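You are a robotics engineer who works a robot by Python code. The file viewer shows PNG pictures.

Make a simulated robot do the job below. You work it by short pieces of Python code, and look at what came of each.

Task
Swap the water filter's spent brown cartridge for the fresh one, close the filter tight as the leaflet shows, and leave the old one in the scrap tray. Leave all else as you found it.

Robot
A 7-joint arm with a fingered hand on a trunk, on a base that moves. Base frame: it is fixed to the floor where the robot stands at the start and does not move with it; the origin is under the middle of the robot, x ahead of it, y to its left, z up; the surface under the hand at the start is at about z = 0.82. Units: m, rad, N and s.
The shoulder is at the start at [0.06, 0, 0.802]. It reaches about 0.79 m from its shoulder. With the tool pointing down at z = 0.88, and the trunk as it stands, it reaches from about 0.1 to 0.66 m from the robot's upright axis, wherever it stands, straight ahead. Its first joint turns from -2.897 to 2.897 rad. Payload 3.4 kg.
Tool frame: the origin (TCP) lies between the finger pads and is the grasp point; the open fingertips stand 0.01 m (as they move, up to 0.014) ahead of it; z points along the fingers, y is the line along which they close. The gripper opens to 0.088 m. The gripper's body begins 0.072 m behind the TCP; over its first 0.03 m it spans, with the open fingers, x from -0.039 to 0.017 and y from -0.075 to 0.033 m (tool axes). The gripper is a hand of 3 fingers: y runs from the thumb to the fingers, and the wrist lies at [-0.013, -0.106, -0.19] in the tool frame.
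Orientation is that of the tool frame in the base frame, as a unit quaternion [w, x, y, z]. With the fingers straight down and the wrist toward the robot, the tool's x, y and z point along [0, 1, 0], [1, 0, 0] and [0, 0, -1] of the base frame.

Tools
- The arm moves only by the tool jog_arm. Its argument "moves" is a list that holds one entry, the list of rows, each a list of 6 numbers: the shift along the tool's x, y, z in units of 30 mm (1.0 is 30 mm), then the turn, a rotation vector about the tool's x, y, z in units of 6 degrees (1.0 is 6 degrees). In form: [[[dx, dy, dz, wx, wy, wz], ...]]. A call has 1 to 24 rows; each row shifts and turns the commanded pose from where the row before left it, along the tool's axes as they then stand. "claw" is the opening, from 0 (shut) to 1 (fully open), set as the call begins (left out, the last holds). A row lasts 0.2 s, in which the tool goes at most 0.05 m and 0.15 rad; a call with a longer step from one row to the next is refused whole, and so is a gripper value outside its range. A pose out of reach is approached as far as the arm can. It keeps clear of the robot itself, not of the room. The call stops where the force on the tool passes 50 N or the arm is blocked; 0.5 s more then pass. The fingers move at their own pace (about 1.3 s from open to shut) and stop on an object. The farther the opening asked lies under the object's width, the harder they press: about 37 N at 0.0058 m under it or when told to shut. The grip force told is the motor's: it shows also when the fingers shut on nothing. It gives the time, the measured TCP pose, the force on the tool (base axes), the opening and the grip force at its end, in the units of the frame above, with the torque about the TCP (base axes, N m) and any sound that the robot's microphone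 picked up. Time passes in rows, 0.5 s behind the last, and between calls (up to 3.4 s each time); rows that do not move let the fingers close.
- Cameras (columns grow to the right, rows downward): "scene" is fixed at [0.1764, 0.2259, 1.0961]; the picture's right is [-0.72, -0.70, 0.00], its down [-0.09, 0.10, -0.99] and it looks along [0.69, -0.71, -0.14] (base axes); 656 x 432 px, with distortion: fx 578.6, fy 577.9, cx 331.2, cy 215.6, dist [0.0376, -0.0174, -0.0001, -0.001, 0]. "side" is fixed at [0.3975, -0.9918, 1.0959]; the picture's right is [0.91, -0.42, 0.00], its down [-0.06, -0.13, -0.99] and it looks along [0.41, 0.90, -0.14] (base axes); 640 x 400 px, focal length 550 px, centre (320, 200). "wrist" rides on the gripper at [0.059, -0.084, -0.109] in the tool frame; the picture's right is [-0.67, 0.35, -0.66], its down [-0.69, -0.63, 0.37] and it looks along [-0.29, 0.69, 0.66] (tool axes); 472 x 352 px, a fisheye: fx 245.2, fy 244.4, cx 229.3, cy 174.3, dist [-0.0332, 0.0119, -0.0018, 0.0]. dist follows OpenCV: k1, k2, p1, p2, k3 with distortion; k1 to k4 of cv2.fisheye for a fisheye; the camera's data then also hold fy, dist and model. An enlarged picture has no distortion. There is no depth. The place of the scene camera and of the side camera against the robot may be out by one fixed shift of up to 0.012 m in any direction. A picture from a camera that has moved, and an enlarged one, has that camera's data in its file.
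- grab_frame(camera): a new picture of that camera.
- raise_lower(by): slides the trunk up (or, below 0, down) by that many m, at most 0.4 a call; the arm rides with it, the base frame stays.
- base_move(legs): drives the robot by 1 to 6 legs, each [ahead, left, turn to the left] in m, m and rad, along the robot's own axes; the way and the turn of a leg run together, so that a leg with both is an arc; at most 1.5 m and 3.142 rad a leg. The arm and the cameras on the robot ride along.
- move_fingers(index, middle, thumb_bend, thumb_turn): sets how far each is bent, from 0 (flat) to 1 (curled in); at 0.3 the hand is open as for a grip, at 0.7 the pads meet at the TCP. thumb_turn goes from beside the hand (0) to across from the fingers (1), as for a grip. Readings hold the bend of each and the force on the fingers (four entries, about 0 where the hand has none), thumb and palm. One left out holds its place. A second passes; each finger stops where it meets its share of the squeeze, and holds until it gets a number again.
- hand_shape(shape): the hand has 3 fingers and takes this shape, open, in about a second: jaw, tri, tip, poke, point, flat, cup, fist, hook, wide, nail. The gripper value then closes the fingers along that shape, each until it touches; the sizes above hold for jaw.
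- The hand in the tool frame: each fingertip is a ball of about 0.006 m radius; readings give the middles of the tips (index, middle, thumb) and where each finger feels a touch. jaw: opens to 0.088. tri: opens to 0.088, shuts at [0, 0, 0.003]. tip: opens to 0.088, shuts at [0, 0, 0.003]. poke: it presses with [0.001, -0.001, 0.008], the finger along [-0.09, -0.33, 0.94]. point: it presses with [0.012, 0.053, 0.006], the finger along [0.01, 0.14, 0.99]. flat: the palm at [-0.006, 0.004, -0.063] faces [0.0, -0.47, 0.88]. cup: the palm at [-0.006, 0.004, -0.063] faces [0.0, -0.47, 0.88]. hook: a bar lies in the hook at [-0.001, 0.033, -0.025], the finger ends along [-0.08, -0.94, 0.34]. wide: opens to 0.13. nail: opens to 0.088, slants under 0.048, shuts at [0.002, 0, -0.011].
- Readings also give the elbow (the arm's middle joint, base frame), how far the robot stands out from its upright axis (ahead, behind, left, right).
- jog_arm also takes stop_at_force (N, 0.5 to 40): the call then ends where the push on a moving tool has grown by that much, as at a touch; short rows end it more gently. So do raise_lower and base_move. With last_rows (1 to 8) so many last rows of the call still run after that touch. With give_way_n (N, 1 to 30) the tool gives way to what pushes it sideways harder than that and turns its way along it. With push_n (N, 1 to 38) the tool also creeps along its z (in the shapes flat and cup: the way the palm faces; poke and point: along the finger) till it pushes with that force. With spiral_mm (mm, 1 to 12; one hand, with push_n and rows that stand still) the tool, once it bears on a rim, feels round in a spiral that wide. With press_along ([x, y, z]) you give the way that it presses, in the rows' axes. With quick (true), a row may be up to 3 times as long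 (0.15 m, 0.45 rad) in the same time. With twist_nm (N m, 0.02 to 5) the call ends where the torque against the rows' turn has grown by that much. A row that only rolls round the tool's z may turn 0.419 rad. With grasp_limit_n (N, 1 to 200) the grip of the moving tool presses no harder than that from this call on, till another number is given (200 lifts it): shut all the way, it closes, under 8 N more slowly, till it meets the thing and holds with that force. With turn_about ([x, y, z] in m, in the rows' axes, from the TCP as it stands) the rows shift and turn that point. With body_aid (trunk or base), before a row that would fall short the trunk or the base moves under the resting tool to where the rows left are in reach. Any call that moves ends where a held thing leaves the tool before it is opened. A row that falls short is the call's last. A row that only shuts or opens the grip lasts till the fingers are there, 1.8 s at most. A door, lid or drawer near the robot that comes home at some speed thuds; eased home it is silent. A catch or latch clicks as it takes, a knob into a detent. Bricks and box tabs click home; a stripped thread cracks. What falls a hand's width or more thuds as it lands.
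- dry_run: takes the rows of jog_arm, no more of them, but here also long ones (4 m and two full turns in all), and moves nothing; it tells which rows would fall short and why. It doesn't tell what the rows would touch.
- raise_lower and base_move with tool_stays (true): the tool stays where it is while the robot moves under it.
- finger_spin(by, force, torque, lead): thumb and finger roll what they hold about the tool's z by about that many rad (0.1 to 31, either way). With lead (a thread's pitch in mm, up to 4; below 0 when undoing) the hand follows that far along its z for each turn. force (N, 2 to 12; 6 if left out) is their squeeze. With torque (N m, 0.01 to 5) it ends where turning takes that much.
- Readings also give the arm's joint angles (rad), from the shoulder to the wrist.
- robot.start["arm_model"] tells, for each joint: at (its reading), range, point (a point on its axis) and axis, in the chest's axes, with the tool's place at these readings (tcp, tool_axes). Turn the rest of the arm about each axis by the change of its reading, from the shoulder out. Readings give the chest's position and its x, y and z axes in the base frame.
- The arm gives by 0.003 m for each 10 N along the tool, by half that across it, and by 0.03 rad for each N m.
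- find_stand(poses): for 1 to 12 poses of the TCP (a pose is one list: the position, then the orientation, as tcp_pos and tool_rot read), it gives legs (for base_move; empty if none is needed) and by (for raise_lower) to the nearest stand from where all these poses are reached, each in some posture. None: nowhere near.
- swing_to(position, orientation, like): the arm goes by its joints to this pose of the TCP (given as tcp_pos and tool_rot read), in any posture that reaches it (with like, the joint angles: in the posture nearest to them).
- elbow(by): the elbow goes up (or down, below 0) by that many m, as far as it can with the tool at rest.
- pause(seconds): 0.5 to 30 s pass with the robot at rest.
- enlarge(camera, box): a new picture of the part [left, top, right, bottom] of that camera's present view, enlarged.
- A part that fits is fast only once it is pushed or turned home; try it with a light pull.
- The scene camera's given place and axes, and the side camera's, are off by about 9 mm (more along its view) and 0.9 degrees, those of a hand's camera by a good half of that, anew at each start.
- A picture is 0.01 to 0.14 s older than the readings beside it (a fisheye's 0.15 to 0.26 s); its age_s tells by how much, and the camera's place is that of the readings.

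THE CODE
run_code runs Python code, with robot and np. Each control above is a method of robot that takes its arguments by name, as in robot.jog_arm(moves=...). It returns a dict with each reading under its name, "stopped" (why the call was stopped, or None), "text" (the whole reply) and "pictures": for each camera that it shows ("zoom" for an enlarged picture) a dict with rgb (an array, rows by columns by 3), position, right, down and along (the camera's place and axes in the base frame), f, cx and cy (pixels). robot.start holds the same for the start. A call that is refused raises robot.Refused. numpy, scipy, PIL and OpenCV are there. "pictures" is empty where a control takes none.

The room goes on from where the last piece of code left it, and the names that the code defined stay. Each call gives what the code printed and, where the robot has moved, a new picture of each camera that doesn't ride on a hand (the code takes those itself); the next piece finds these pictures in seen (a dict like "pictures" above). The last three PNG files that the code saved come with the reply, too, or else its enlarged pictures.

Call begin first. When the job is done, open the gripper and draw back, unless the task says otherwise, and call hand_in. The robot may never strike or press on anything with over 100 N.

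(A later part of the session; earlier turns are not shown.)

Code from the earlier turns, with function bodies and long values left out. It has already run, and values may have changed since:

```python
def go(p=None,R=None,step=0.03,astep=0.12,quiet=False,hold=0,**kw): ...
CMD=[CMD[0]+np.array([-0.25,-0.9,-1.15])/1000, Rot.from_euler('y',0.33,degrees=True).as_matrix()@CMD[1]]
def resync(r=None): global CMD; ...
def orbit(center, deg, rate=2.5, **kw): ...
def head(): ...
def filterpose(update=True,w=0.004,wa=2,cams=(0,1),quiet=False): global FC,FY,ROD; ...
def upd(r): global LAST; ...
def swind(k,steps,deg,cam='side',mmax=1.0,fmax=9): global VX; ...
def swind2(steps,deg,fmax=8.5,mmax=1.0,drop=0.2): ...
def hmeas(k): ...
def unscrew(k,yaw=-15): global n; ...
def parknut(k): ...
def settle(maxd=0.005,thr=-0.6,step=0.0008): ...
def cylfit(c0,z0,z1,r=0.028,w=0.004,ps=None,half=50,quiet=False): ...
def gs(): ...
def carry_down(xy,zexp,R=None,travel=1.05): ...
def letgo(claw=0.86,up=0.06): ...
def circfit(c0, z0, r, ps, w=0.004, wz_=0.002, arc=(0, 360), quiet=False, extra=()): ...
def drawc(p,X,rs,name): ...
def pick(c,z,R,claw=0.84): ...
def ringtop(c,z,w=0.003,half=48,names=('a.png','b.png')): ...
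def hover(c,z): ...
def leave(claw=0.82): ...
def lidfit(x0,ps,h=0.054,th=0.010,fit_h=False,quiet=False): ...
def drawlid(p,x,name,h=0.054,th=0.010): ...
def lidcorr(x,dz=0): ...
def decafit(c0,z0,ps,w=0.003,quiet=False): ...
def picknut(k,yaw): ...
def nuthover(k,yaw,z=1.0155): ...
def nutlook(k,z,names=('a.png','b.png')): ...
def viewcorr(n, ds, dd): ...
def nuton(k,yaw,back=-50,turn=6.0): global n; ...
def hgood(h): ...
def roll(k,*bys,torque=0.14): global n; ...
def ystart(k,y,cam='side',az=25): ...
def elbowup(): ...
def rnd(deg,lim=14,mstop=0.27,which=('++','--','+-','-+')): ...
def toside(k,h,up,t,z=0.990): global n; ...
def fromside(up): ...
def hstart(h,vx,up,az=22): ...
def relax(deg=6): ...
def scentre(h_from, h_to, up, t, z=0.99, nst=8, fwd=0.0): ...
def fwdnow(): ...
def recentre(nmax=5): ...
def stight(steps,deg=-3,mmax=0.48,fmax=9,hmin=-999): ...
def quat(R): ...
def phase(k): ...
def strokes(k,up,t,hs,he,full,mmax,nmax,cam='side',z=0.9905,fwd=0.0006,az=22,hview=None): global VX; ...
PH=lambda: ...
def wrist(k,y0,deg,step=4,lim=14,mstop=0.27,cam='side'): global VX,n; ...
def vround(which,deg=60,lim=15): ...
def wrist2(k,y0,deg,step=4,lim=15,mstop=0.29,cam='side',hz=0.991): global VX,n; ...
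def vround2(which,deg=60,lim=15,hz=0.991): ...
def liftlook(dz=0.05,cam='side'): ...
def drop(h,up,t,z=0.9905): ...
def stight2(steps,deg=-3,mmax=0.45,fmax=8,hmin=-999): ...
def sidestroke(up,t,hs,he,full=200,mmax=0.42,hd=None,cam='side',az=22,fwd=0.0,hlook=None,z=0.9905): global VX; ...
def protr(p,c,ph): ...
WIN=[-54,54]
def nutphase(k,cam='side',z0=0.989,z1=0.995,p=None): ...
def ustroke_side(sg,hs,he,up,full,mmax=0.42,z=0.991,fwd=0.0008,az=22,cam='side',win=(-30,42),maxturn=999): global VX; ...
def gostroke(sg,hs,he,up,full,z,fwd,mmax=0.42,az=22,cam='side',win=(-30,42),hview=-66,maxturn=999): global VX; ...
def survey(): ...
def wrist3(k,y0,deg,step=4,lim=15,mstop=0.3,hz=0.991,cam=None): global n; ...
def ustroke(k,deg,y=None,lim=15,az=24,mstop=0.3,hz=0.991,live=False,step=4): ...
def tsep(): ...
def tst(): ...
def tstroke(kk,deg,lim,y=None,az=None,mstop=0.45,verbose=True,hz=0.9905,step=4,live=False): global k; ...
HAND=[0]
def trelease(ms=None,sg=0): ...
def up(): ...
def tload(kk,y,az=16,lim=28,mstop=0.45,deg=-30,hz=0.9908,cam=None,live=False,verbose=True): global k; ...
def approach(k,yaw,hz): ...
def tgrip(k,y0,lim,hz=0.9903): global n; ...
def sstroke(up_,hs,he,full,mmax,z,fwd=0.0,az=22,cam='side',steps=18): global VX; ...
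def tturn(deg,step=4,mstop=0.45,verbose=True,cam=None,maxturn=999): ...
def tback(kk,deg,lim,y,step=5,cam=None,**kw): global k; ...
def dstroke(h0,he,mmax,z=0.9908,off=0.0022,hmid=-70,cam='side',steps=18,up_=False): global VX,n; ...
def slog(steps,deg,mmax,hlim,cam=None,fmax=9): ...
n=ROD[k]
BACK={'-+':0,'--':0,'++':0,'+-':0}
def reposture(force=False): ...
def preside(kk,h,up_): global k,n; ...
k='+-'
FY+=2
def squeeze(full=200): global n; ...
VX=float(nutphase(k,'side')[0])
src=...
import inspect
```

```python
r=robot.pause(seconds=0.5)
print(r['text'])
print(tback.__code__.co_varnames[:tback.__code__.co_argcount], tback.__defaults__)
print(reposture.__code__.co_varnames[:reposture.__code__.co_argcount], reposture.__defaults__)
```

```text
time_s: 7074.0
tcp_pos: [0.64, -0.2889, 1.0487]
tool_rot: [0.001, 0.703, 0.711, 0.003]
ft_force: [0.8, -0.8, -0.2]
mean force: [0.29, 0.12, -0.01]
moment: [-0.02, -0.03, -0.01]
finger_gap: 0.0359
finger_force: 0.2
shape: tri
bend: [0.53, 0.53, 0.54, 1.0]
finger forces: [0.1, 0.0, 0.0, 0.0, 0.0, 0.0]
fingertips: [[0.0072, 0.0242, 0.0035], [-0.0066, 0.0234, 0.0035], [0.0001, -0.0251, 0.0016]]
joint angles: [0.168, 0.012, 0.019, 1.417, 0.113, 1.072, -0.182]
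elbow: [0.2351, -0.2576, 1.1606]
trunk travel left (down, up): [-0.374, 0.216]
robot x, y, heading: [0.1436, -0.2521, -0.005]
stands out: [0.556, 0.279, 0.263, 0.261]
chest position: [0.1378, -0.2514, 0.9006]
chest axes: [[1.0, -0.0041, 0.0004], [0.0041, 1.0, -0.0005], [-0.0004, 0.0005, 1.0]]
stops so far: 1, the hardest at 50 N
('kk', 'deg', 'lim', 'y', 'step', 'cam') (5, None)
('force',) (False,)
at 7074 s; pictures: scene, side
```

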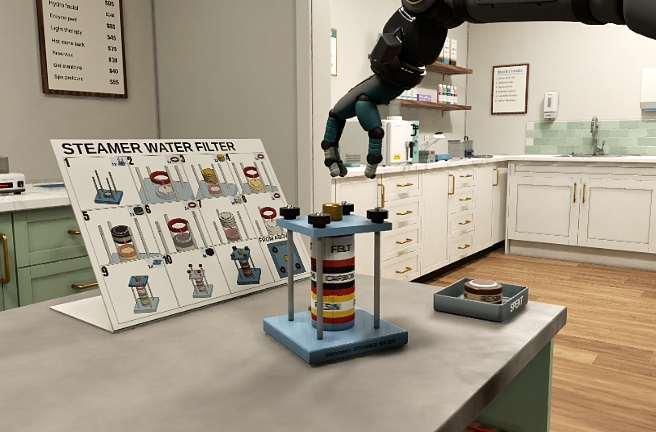

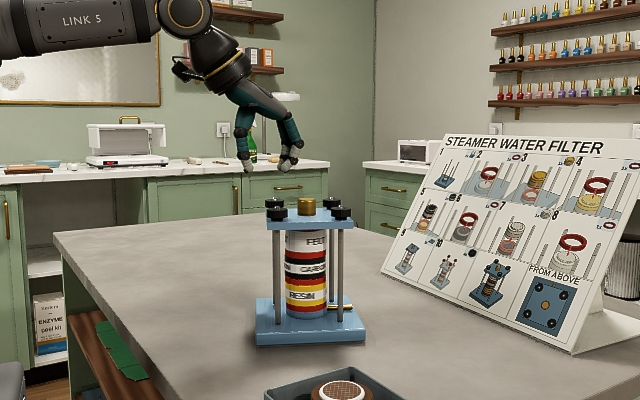

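```python
import dis
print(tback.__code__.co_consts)
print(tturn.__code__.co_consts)
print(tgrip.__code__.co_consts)
print(HAND)
dis.dis(tback)
```

```text
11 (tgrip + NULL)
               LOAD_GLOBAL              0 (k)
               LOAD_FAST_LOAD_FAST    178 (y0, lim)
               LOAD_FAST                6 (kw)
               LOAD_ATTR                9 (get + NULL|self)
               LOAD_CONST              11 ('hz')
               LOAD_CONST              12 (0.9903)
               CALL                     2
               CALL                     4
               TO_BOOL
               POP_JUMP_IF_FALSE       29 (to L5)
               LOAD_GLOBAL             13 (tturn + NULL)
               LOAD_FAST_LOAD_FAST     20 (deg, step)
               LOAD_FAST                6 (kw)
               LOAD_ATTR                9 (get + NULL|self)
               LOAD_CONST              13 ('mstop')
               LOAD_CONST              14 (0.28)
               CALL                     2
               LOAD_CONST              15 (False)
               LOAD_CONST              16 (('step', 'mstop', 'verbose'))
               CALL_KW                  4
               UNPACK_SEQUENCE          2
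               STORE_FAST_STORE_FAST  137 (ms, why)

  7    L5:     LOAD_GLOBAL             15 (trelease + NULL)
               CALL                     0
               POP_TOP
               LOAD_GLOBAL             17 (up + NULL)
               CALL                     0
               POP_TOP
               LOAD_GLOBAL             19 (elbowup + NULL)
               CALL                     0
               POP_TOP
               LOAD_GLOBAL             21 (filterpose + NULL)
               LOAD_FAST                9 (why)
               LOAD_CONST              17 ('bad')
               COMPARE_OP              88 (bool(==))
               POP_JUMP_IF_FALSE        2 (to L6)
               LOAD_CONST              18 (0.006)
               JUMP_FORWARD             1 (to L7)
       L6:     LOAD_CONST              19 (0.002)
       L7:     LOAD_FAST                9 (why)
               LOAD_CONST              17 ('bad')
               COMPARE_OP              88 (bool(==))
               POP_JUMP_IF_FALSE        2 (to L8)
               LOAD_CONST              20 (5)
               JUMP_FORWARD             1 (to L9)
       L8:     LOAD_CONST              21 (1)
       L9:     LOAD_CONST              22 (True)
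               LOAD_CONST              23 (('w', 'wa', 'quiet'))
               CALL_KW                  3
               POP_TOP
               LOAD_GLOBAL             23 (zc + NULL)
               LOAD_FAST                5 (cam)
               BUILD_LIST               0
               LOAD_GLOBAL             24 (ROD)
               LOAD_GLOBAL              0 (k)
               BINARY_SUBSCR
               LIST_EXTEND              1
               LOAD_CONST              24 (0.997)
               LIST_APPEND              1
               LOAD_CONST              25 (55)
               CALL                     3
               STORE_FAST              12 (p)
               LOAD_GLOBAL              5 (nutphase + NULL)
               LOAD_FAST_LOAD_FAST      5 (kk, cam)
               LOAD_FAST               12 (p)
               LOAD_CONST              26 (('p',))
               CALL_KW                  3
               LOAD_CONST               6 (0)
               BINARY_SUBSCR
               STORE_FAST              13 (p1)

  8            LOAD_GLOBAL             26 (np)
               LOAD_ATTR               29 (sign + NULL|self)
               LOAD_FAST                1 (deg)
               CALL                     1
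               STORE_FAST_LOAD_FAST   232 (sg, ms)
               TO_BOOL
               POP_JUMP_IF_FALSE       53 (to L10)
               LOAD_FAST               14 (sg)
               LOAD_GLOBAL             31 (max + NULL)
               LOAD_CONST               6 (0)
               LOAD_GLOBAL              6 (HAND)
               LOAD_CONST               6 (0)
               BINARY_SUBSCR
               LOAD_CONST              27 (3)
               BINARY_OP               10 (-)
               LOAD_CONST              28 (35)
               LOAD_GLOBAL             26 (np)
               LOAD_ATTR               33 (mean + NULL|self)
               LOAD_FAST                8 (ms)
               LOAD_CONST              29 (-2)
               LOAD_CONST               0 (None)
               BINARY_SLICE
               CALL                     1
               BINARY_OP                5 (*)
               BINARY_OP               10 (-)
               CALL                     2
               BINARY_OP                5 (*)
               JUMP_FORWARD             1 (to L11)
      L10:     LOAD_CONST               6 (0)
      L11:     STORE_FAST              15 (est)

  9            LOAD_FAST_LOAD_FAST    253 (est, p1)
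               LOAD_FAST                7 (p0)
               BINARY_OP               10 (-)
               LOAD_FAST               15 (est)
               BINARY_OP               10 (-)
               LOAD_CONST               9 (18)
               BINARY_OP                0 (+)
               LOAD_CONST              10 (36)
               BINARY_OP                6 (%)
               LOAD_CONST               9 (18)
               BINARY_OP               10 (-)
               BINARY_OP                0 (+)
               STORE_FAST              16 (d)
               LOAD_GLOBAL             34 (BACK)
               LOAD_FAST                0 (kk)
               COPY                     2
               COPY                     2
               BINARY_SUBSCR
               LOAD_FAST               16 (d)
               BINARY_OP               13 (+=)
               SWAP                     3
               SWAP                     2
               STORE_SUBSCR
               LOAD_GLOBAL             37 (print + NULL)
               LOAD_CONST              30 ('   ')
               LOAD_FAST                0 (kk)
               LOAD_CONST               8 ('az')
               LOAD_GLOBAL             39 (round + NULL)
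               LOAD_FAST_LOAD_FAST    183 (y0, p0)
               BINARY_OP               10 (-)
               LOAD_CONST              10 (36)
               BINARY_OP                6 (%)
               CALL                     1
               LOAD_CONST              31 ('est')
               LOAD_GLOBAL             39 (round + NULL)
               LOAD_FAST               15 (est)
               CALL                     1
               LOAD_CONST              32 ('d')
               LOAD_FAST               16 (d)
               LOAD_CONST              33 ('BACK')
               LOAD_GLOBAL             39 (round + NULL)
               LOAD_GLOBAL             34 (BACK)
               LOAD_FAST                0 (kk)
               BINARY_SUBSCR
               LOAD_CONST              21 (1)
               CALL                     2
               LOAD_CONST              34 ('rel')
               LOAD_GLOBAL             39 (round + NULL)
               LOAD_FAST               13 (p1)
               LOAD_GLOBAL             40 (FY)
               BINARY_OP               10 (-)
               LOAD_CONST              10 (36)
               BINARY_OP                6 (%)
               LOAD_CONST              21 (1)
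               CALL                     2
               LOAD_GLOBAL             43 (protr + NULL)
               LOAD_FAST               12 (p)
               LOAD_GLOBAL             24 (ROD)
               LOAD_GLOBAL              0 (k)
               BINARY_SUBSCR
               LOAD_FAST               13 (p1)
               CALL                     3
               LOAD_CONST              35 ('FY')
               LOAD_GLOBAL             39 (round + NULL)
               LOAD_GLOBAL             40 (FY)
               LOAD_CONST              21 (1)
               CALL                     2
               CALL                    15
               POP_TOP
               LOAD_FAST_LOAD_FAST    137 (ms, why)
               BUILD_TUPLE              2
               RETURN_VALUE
at 7074 s; pictures: none, as the robot has not moved
```

```python
print(tback('--',-24,24,0,step=3,hz=0.9905,mstop=0.2,az=4))
```

```text
-- err [ 0.1 -0.2 -0.4] elbow [0.2455, -0.2668, 1.1591]
grip F[ 0.2  0.5 -1.4] ff[12, 11, 0, 0, 22, 0] sep31.8 w16.4 z[0.3 0.7 2.3]
-3:0.01 -6:-0.01 -9:0.08 -12:0.05 -15:0.09 -18:0.15 -21:0.16 -24:0.18 done
   !! ['out of reach, approached as far as the arm can: row 1']
    -- az 4 est -15 d -11.999999999999998 BACK 0.0 rel 15.1 (array([986.76, 986.81]), 1000.87, np.float64(14.08)) FY -17.6
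([np.float64(0.010433676089451751), np.float64(-0.01063088587422448), np.float64(0.07994564603837388), np.float64(0.053385558273477074), np.float64(0.08667820029847821), np.float64(0.1496665969070127), np.float64(0.16095317237035625), np.float64(0.1790546555246685)], 'done')
at 7104 s; pictures: scene, side, 8957_zoom.png, 8958_zoom.png, 8959_zoom.png
```

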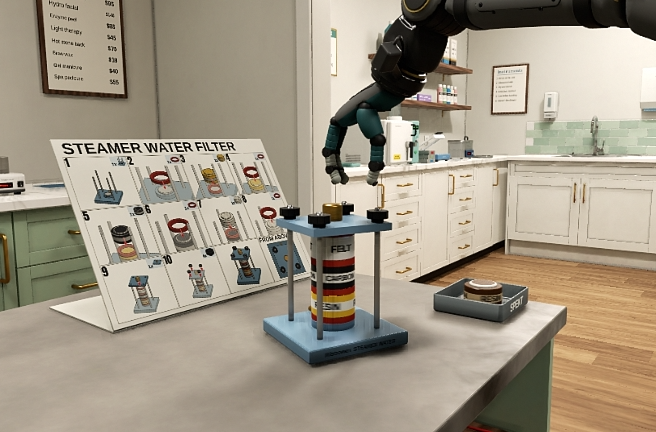

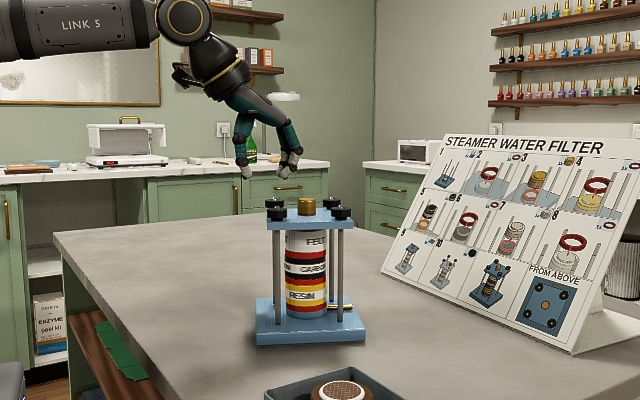

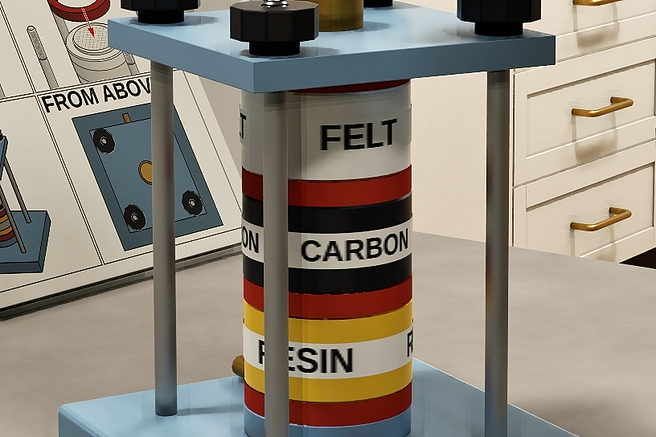

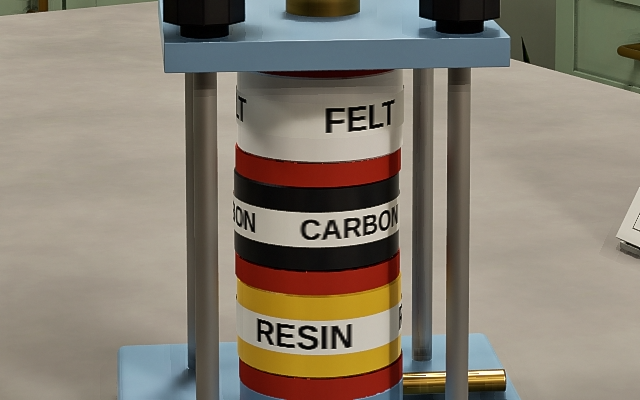

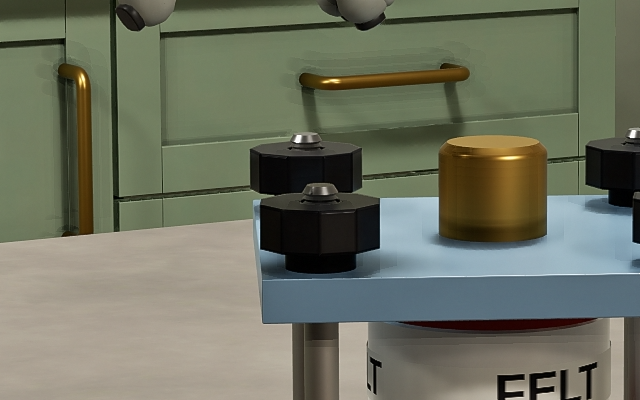

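```python
ms,why=tback('--',-24,24,0,step=3,hz=0.9905,mstop=0.24,az=4)
print(why)
print(robot.pause(seconds=0.5)['text'].split('joint angles')[1][:70])
```

```text
-- err [-0.1 -1.1  0.5] elbow [0.2352, -0.262, 1.1598]
grip F[ 0.1 -0.9 -0.7] ff[7, 9, 0, 0, 16, 0] sep32.6 w14.3 z[0.8 0.8 2.2]
-3:0.05 -6:0.05 -9:0.11 -12:0.14 -15:0.19 -18:0.25 -21:0.34 torque
   !! ['out of reach, approached as far as the arm can: row 1']
    -- az 4 est -8 d -0.5000000000000018 BACK -0.5 rel 14.6 (array([986.76, 986.81]), 1000.87, np.float64(14.08)) FY -17.6
torque
: [0.164, 0.005, 0.019, 1.45, 0.098, 1.047, -0.162]
elbow: [0.2347, -0
at 7137 s; pictures: scene, side, 9000_zoom.png, 9001_zoom.png, 9002_zoom.png
```

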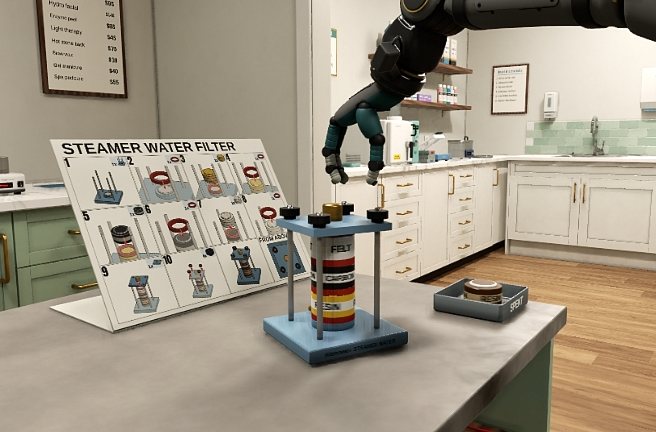

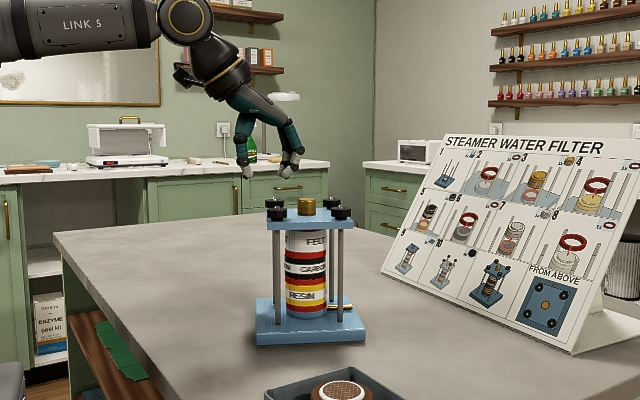

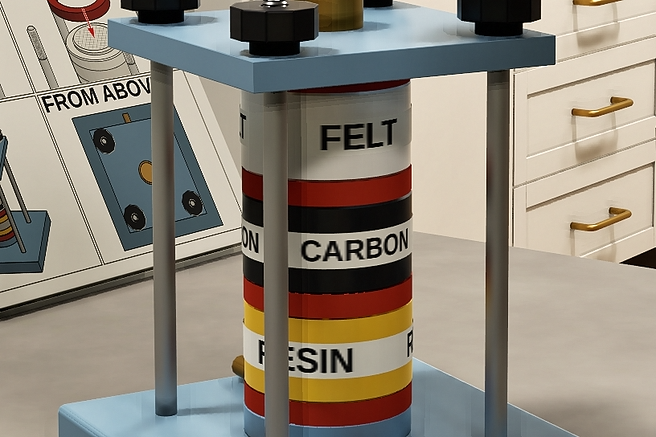

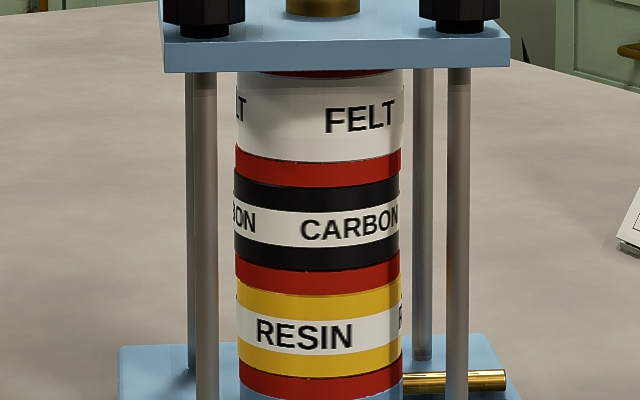

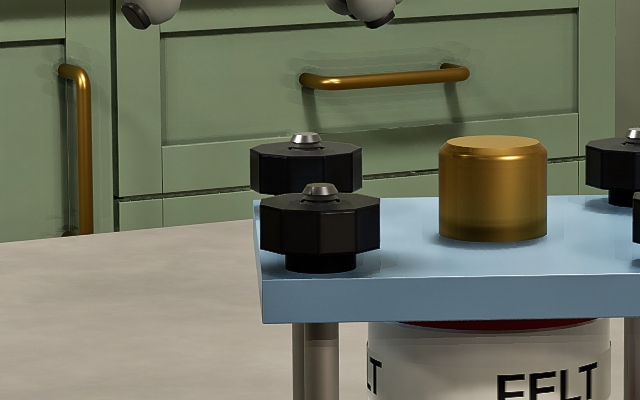

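```python
ms,why=tback('++',-24,24,0,step=3,hz=0.9905,mstop=0.23,az=4)
print(why)
print(robot.pause(seconds=0.5)['text'].split('joint angles')[1][:70])
```

```text
++ err [ 0.6 -0.4 -0.1] elbow [0.3299, -0.2609, 1.1267]
grip F[ 0.6 -0.5 -1.1] ff[11, 10, 0, 0, 22, 0] sep31.2 w16.8 z[-0.3  0.6  1.1]
-3:0.05 -6:0.08 -9:0.13 -12:0.22 -15:0.30 torque
   !! ['out of reach, approached as far as the arm can: row 1']
    ++ az 4 est -3 d -0.5 BACK -0.5 rel 1.6 (array([986.69, 986.69]), 1000.15, np.float64(13.46)) FY -17.6
torque
: [0.148, -0.007, 0.007, 1.47, 0.096, 1.035, -0.162]
elbow: [0.2308, -
at 7164 s; pictures: scene, side, 9039_zoom.png, 9040_zoom.png, 9041_zoom.png
```

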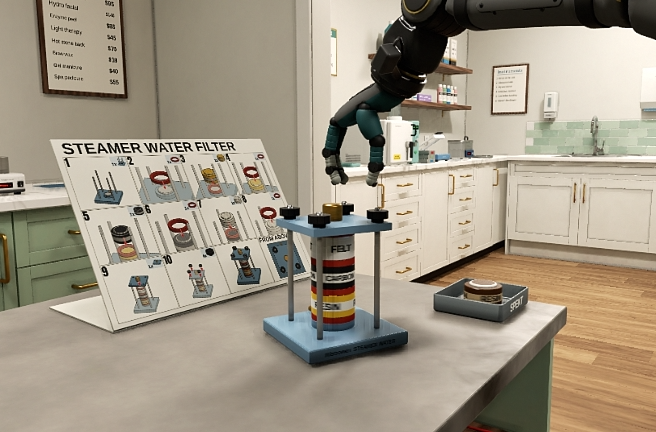

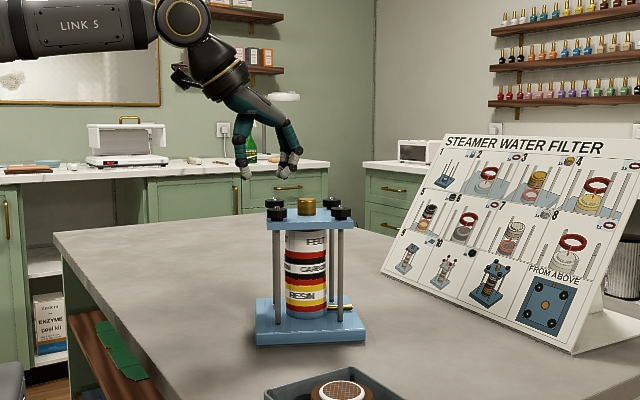

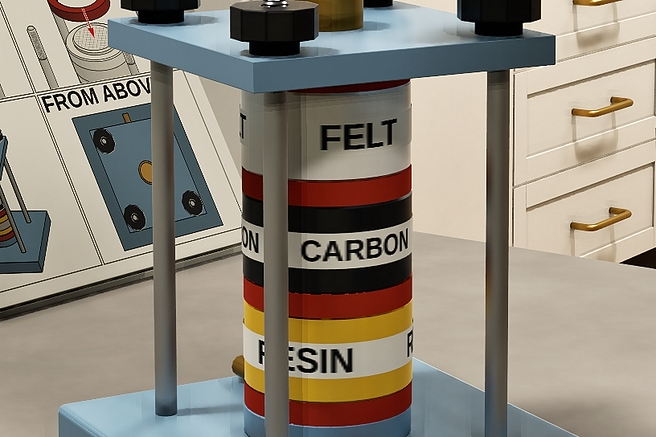

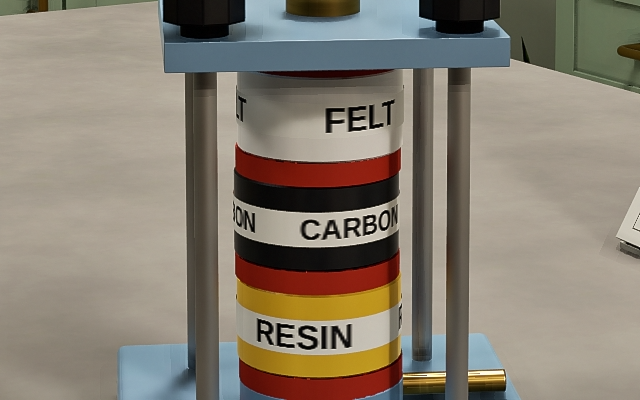

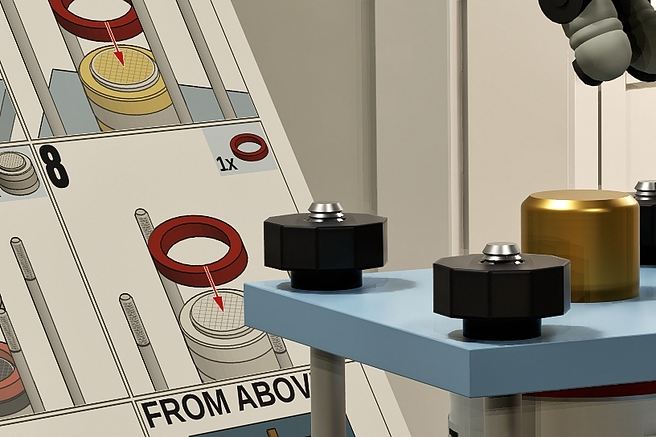

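```python
ms,why=tback('+-',-24,24,0,step=3,hz=0.9905,mstop=0.24,az=4)
print(why)
print(robot.pause(seconds=0.5)['text'].split('joint angles')[1][:70])
```

```text
+- err [0.7 0.4 0.8] elbow [0.3129, -0.2811, 1.1345]
grip F[ 0.9 -1.3  0. ] ff[13, 11, 0, 0, 22, 0] sep32.2 w14.9 z[-1.  -1.5  1. ]
-3:-0.04 -6:0.03 -9:0.05 -12:0.11 -15:0.20 -18:0.26 -21:0.34 torque
   !! ['out of reach, approached as far as the arm can: row 1']
    +- az 4 est -8 d 0.0 BACK 77.0 rel 5.6 (array([986.78, 986.93]), 1001.12, np.float64(14.26)) FY -17.6
torque
: [0.098, 0.0, -0.044, 1.463, 0.096, 1.04, -0.166]
elbow: [0.2345, -0.
at 7198 s; pictures: scene, side, 9085_zoom.png, 9086_zoom.png, 9087_zoom.png
```

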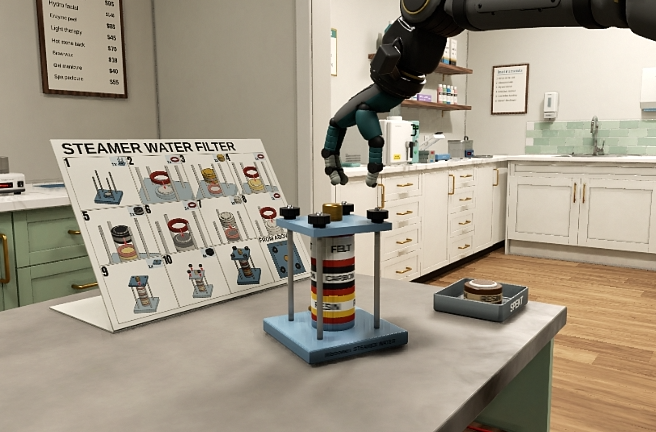

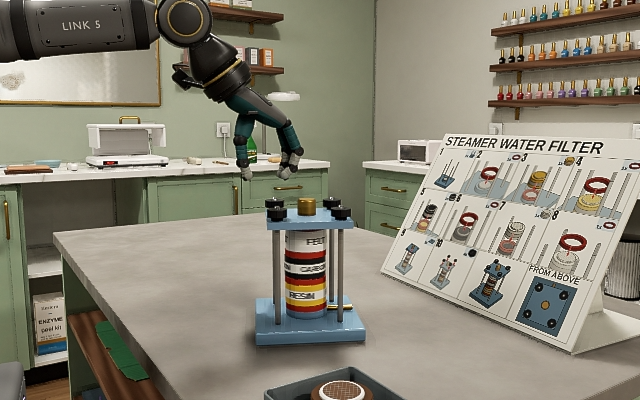

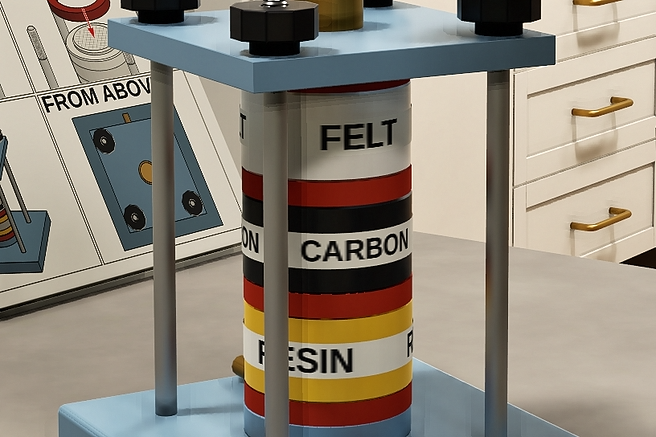

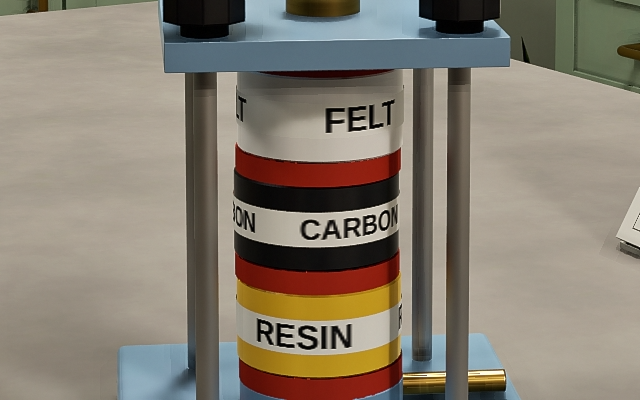

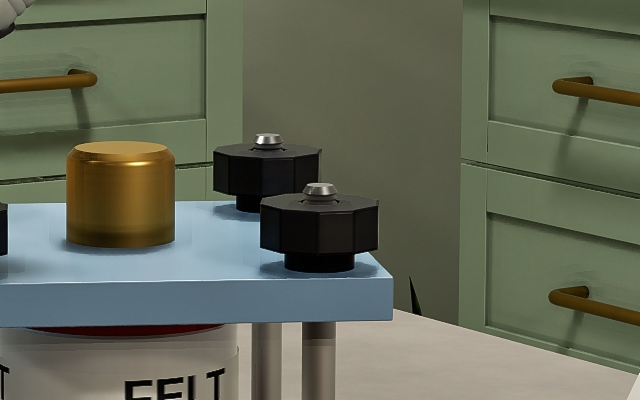

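```python
ms,why=tback('-+',-24,24,0,step=3,hz=0.9905,mstop=0.22,az=4)
print(why)
filterpose(w=0.004,wa=3); survey()
```

```text
-+ err [0.1 0.  0.5] elbow [0.2499, -0.2512, 1.1574]
grip F[ 0.8 -0.9 -0.9] ff[12, 13, 0, 0, 23, 0] sep31.1 w15.0 z[-0.2  0.8  2.1]
-3:0.07 -6:0.06 -9:0.11 -12:0.14 -15:0.12 -18:0.19 -21:0.25 -24: 0.03 F[9.4 8.  1. ] ff[0, 10, 0, 0, 14, 0] sep14.1 w13.2 z[1.4 0.2 6.3] STOP bad
   !! ['out of reach, approached as far as the arm can: row 1']
    -+ az 4 est -16 d -10.5 BACK -10.5 rel 26.2 (array([987.86, 985.52]), 999.85, np.float64(13.16)) FY -21.7
bad
filter [ 0.691  -0.3049] -21.67 score 56.3 shift mm [0. 0.]
-- abs (np.float64(17.0), np.float64(2.46)) rel 2.7 (array([987.16, 986.  ]), 1000.5, np.float64(13.92))
-+ abs (np.float64(4.5), np.float64(2.44)) rel 26.2 (array([987.18, 986.54]), 1000.91, np.float64(14.05))
+- abs (np.float64(31.5), np.float64(2.66)) rel 17.2 (array([984.12, 984.15]), 1003.28, np.float64(19.14))
++ abs (np.float64(33.5), np.float64(2.36)) rel 19.2 (array([984.66, 984.08]), 999.7, np.float64(15.33))
at 7233 s; pictures: scene, side, 9137_zoom.png, 9138_zoom.png, 9139_zoom.png
```

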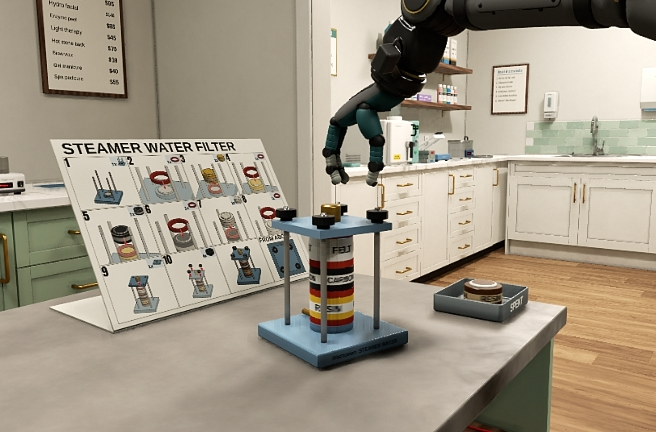

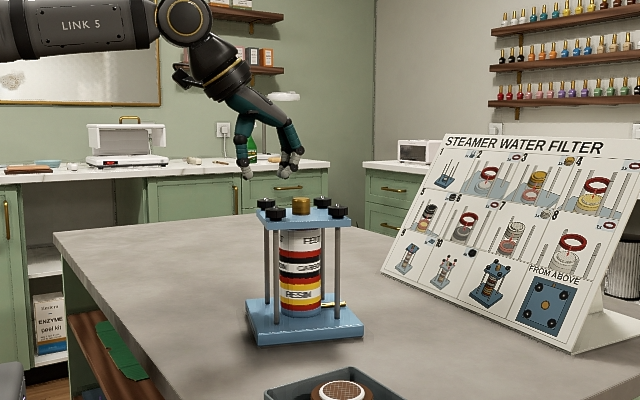

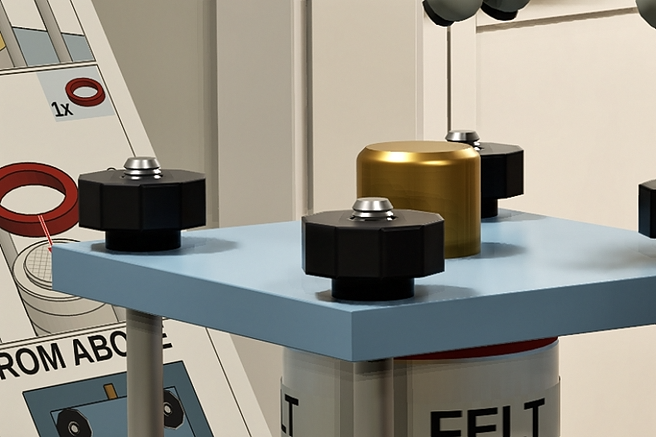

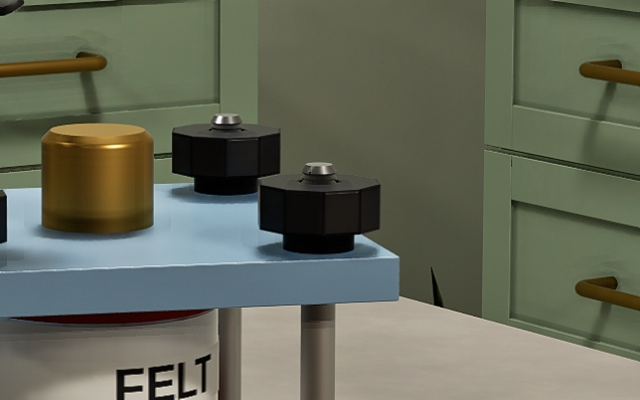

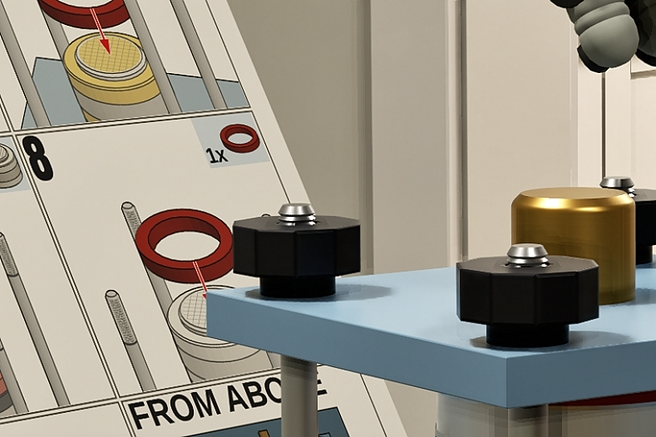

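```python
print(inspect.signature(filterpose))
filterpose(w=0.012,wa=12)
filterpose(w=0.003,wa=2); survey()
```

```text
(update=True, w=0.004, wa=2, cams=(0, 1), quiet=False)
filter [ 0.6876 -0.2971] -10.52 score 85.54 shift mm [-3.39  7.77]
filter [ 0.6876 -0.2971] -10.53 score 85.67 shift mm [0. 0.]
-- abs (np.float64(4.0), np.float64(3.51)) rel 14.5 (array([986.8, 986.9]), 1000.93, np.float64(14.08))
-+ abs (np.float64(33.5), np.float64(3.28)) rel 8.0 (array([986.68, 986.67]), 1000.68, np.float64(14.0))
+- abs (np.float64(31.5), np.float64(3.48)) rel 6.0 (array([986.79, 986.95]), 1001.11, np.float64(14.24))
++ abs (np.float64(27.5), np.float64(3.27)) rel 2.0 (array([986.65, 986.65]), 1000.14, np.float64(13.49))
at 7233 s; pictures: 9146_zoom.png, 9147_zoom.png, 9148_zoom.png
```

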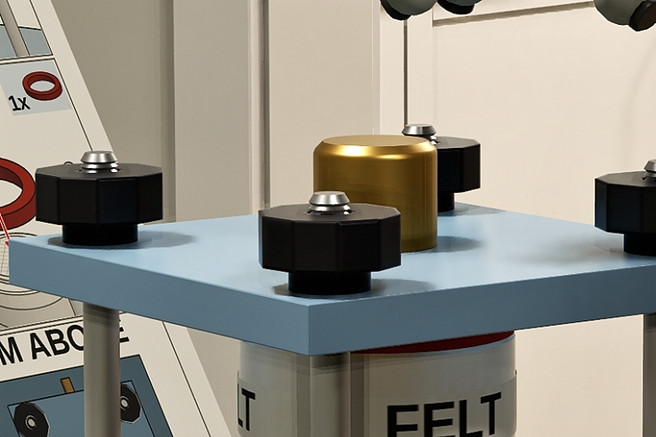

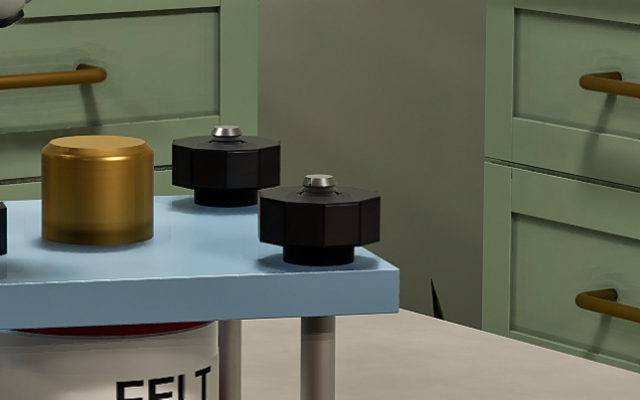

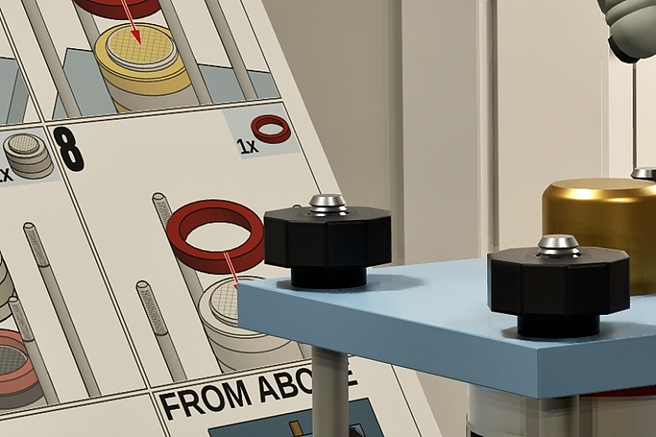

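```python
BACK['-+']=11.4
ms,why=tback('-+',-21,24,0,step=3,hz=0.9905,mstop=0.18,az=4)
print(why)
print(robot.pause(seconds=0.5)['text'].split('joint angles')[1][:70])
```

```text
-+ err [ 0.2  0.7 -0.2] elbow [0.2372, -0.2538, 1.1615]
grip F[0.2 0.5 0.3] ff[9, 8, 0, 0, 16, 0] sep32.2 w14.3 z[-0.4  0.2  0.6]
-3:0.08 -6:0.11 -9:0.14 -12:0.20 -15:0.16 -18:0.17 -21:0.17 done
   !! ['out of reach, approached as far as the arm can: row 1']
    -+ az 4 est -12 d -2.4999999999999982 BACK 8.9 rel 5.5 (array([986.73, 986.72]), 1000.74, np.float64(14.01)) FY -10.5
done
: [0.115, 0.0, -0.033, 1.456, 0.105, 1.045, -0.175]
elbow: [0.2345, -0
at 7260 s; pictures: scene, side, 9184_zoom.png, 9185_zoom.png, 9186_zoom.png
```

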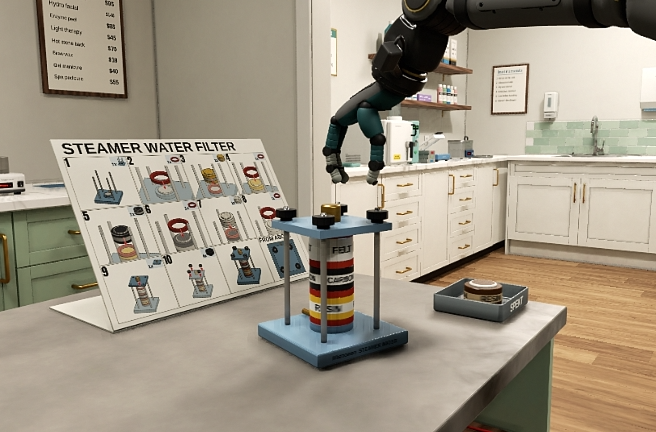

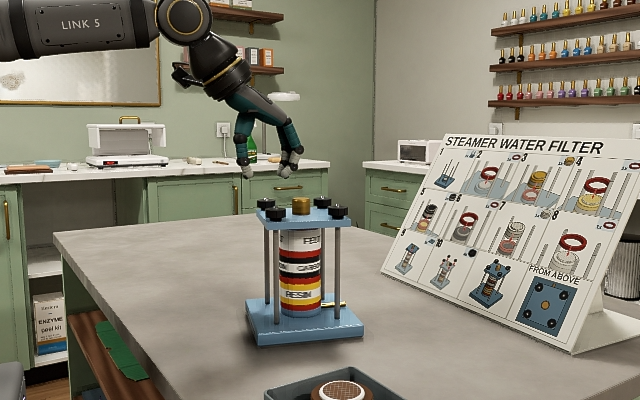

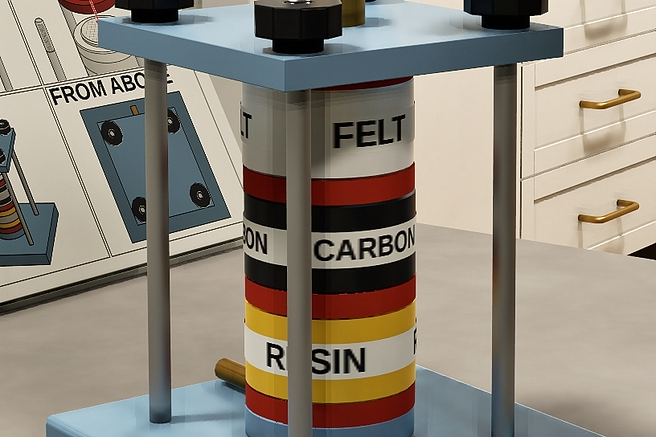

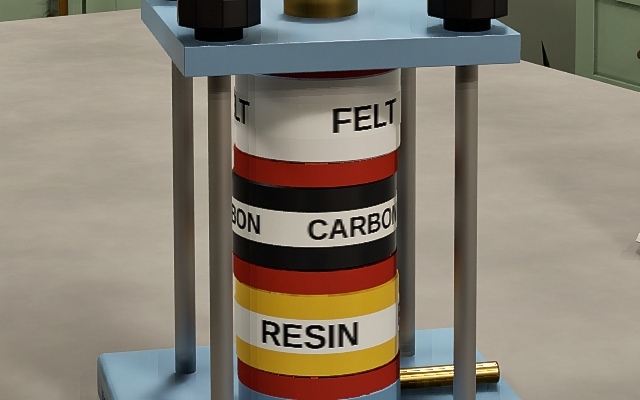

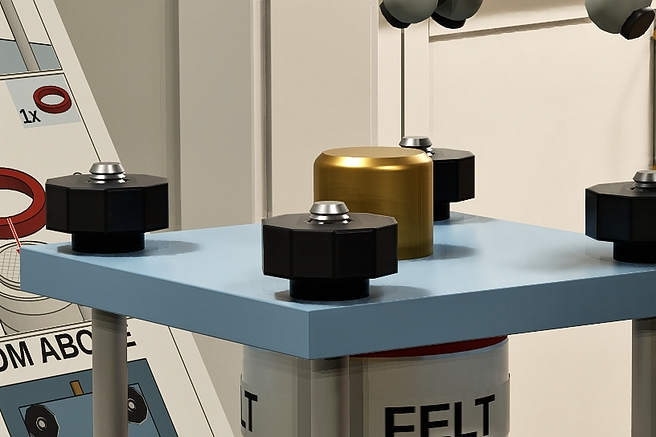

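```python
ms,why=tback('-+',-27,24,0,step=3,hz=0.9905,mstop=0.22,az=4)
print(why)
print(robot.pause(seconds=0.5)['text'].split('joint angles')[1][:70])
```

```text
-+ err [ 0.4  1.5 -1.2] elbow [0.2356, -0.2545, 1.1605]
grip F[ 0.5 -0.7  0.5] ff[12, 12, 0, 0, 22, 0] sep31.2 w14.7 z[0.8 1.2 1.9]
-3:0.08 -6:0.14 -9:0.20 -12:0.24 -15:0.25 torque
   !! ['out of reach, approached as far as the arm can: row 1']
    -+ az 4 est -3 d -9.0 BACK -0.1 rel 32.5 (array([986.72, 986.7 ]), 1000.74, np.float64(14.03)) FY -10.5
torque
: [0.117, 0.0, -0.031, 1.457, 0.106, 1.045, -0.178]
elbow: [0.2326, -0
at 7292 s; pictures: scene, side, 9228_zoom.png, 9229_zoom.png, 9230_zoom.png
```

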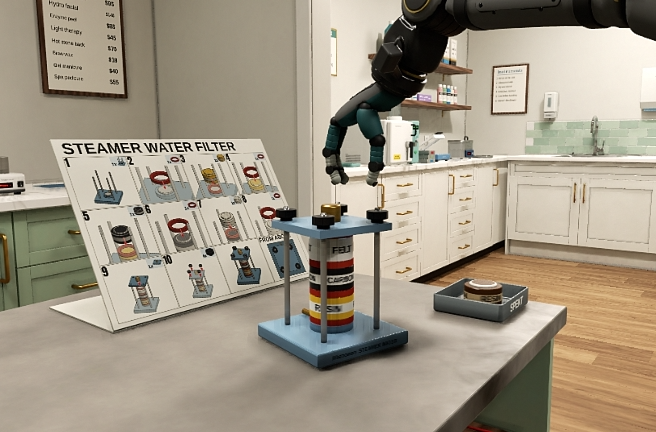

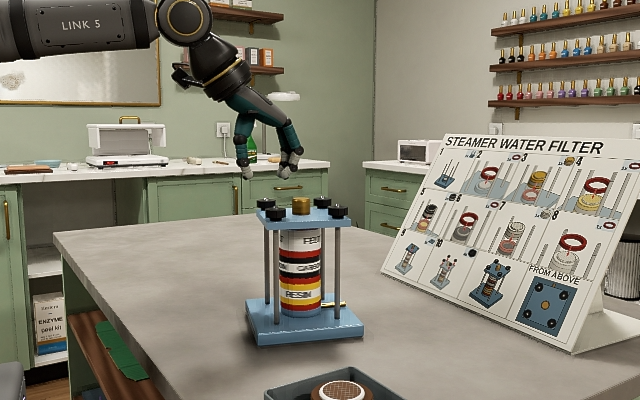

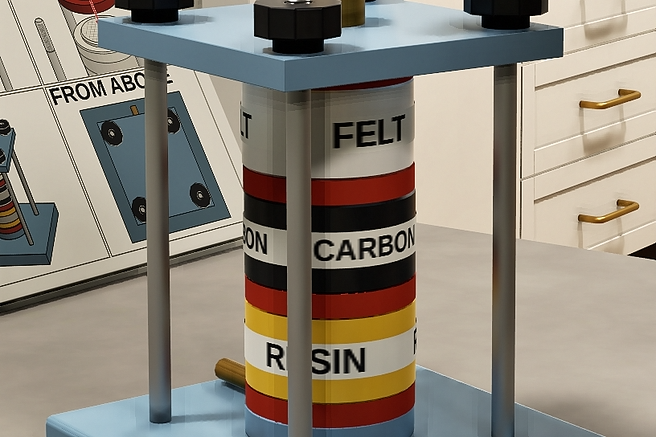

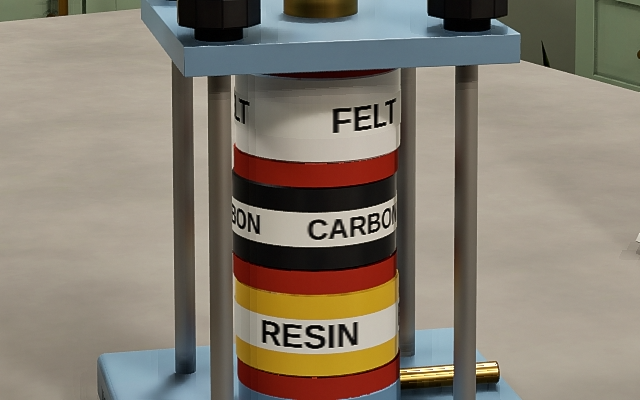

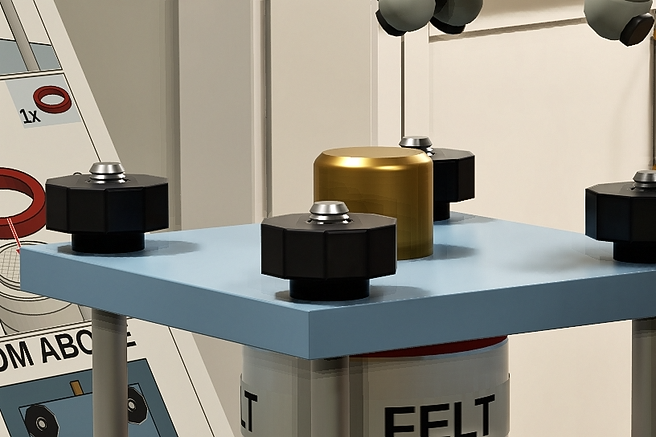

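```python
ms,why=tback('-+',-21,24,0,step=3,hz=0.9905,mstop=0.25,az=4)
print(why)
print(robot.pause(seconds=0.5)['text'].split('joint angles')[1][:70])
```

```text
-+ err [-0.1 -0.2  0.4] elbow [0.238, -0.252, 1.161]
grip F[ 0.1 -0.6 -0. ] ff[11, 11, 0, 0, 22, 0] sep31.4 w15.6 z[1.2 1.4 1.6]
-3:0.14 -6:0.17 -9:0.12 -12:0.12 -15:0.17 -18:0.16 -21:0.21 done
   !! ['out of reach, approached as far as the arm can: row 1']
    -+ az 4 est -12 d -0.5 BACK -0.6 rel 32.0 (array([986.7, 986.7]), 1000.74, np.float64(14.04)) FY -10.5
done
: [0.127, 0.005, -0.017, 1.45, 0.103, 1.045, -0.171]
elbow: [0.2324, -
at 7322 s; pictures: scene, side, 9269_zoom.png, 9270_zoom.png, 9271_zoom.png
```

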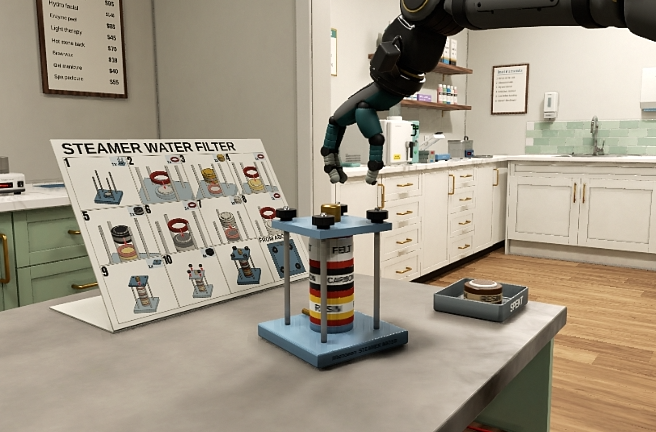

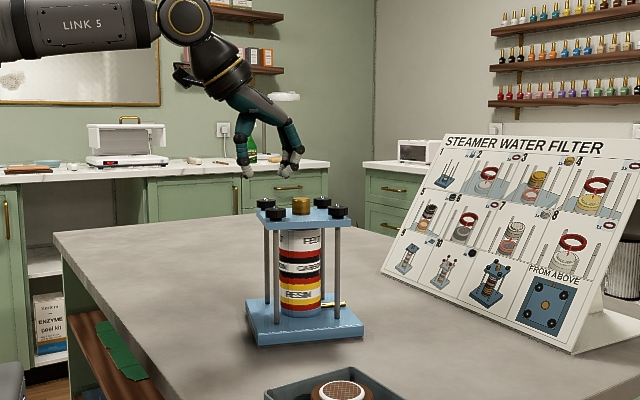

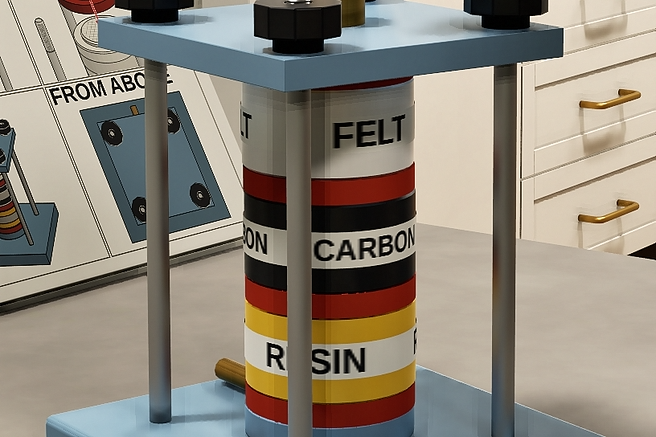

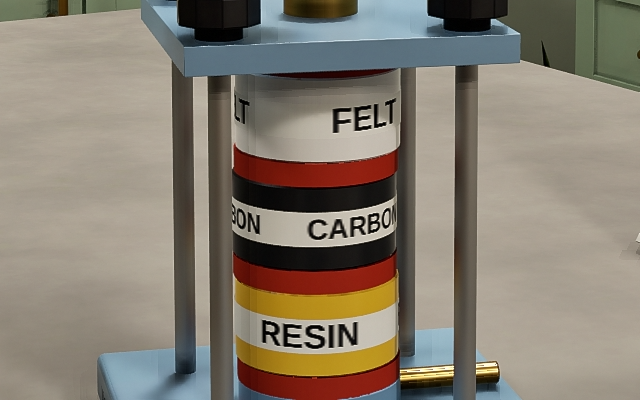

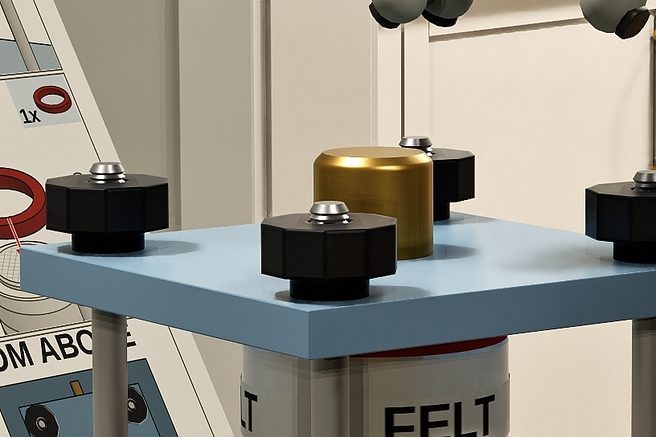

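```python
ms,why=tback('-+',-18,24,0,step=3,hz=0.9905,mstop=0.26,az=8)
print(why)
print(robot.pause(seconds=0.5)['text'].split('joint angles')[1][:70])
```

```text
-+ err [ 0.6 -0.3  0.5] elbow [0.2374, -0.2518, 1.1598]
grip F[ 0.4  0.1 -0.3] ff[8, 9, 0, 0, 16, 0] sep32.9 w15.0 z[-0.3 -1.4 -0.2]
-3:0.03 -6:0.07 -9:0.09 -12:0.18 -15:0.27 -18: 0.13 F[6.2 0.5 0.7] ff[11, 16, 0, 0, 22, 0] sep30.0 w15.7 z[ 0.1 -1.2  0.7] STOP bad
   !! ['out of reach, approached as far as the arm can: row 1']
    -+ az 8 est -8 d 0.0 BACK -0.6 rel 32.0 (array([986.7, 986.7]), 1000.74, np.float64(14.04)) FY -10.5
bad
: [0.129, -0.002, -0.014, 1.459, 0.099, 1.044, -0.169]
elbow: [0.2327,
at 7351 s; pictures: scene, side, 9308_zoom.png, 9309_zoom.png, 9310_zoom.png
```

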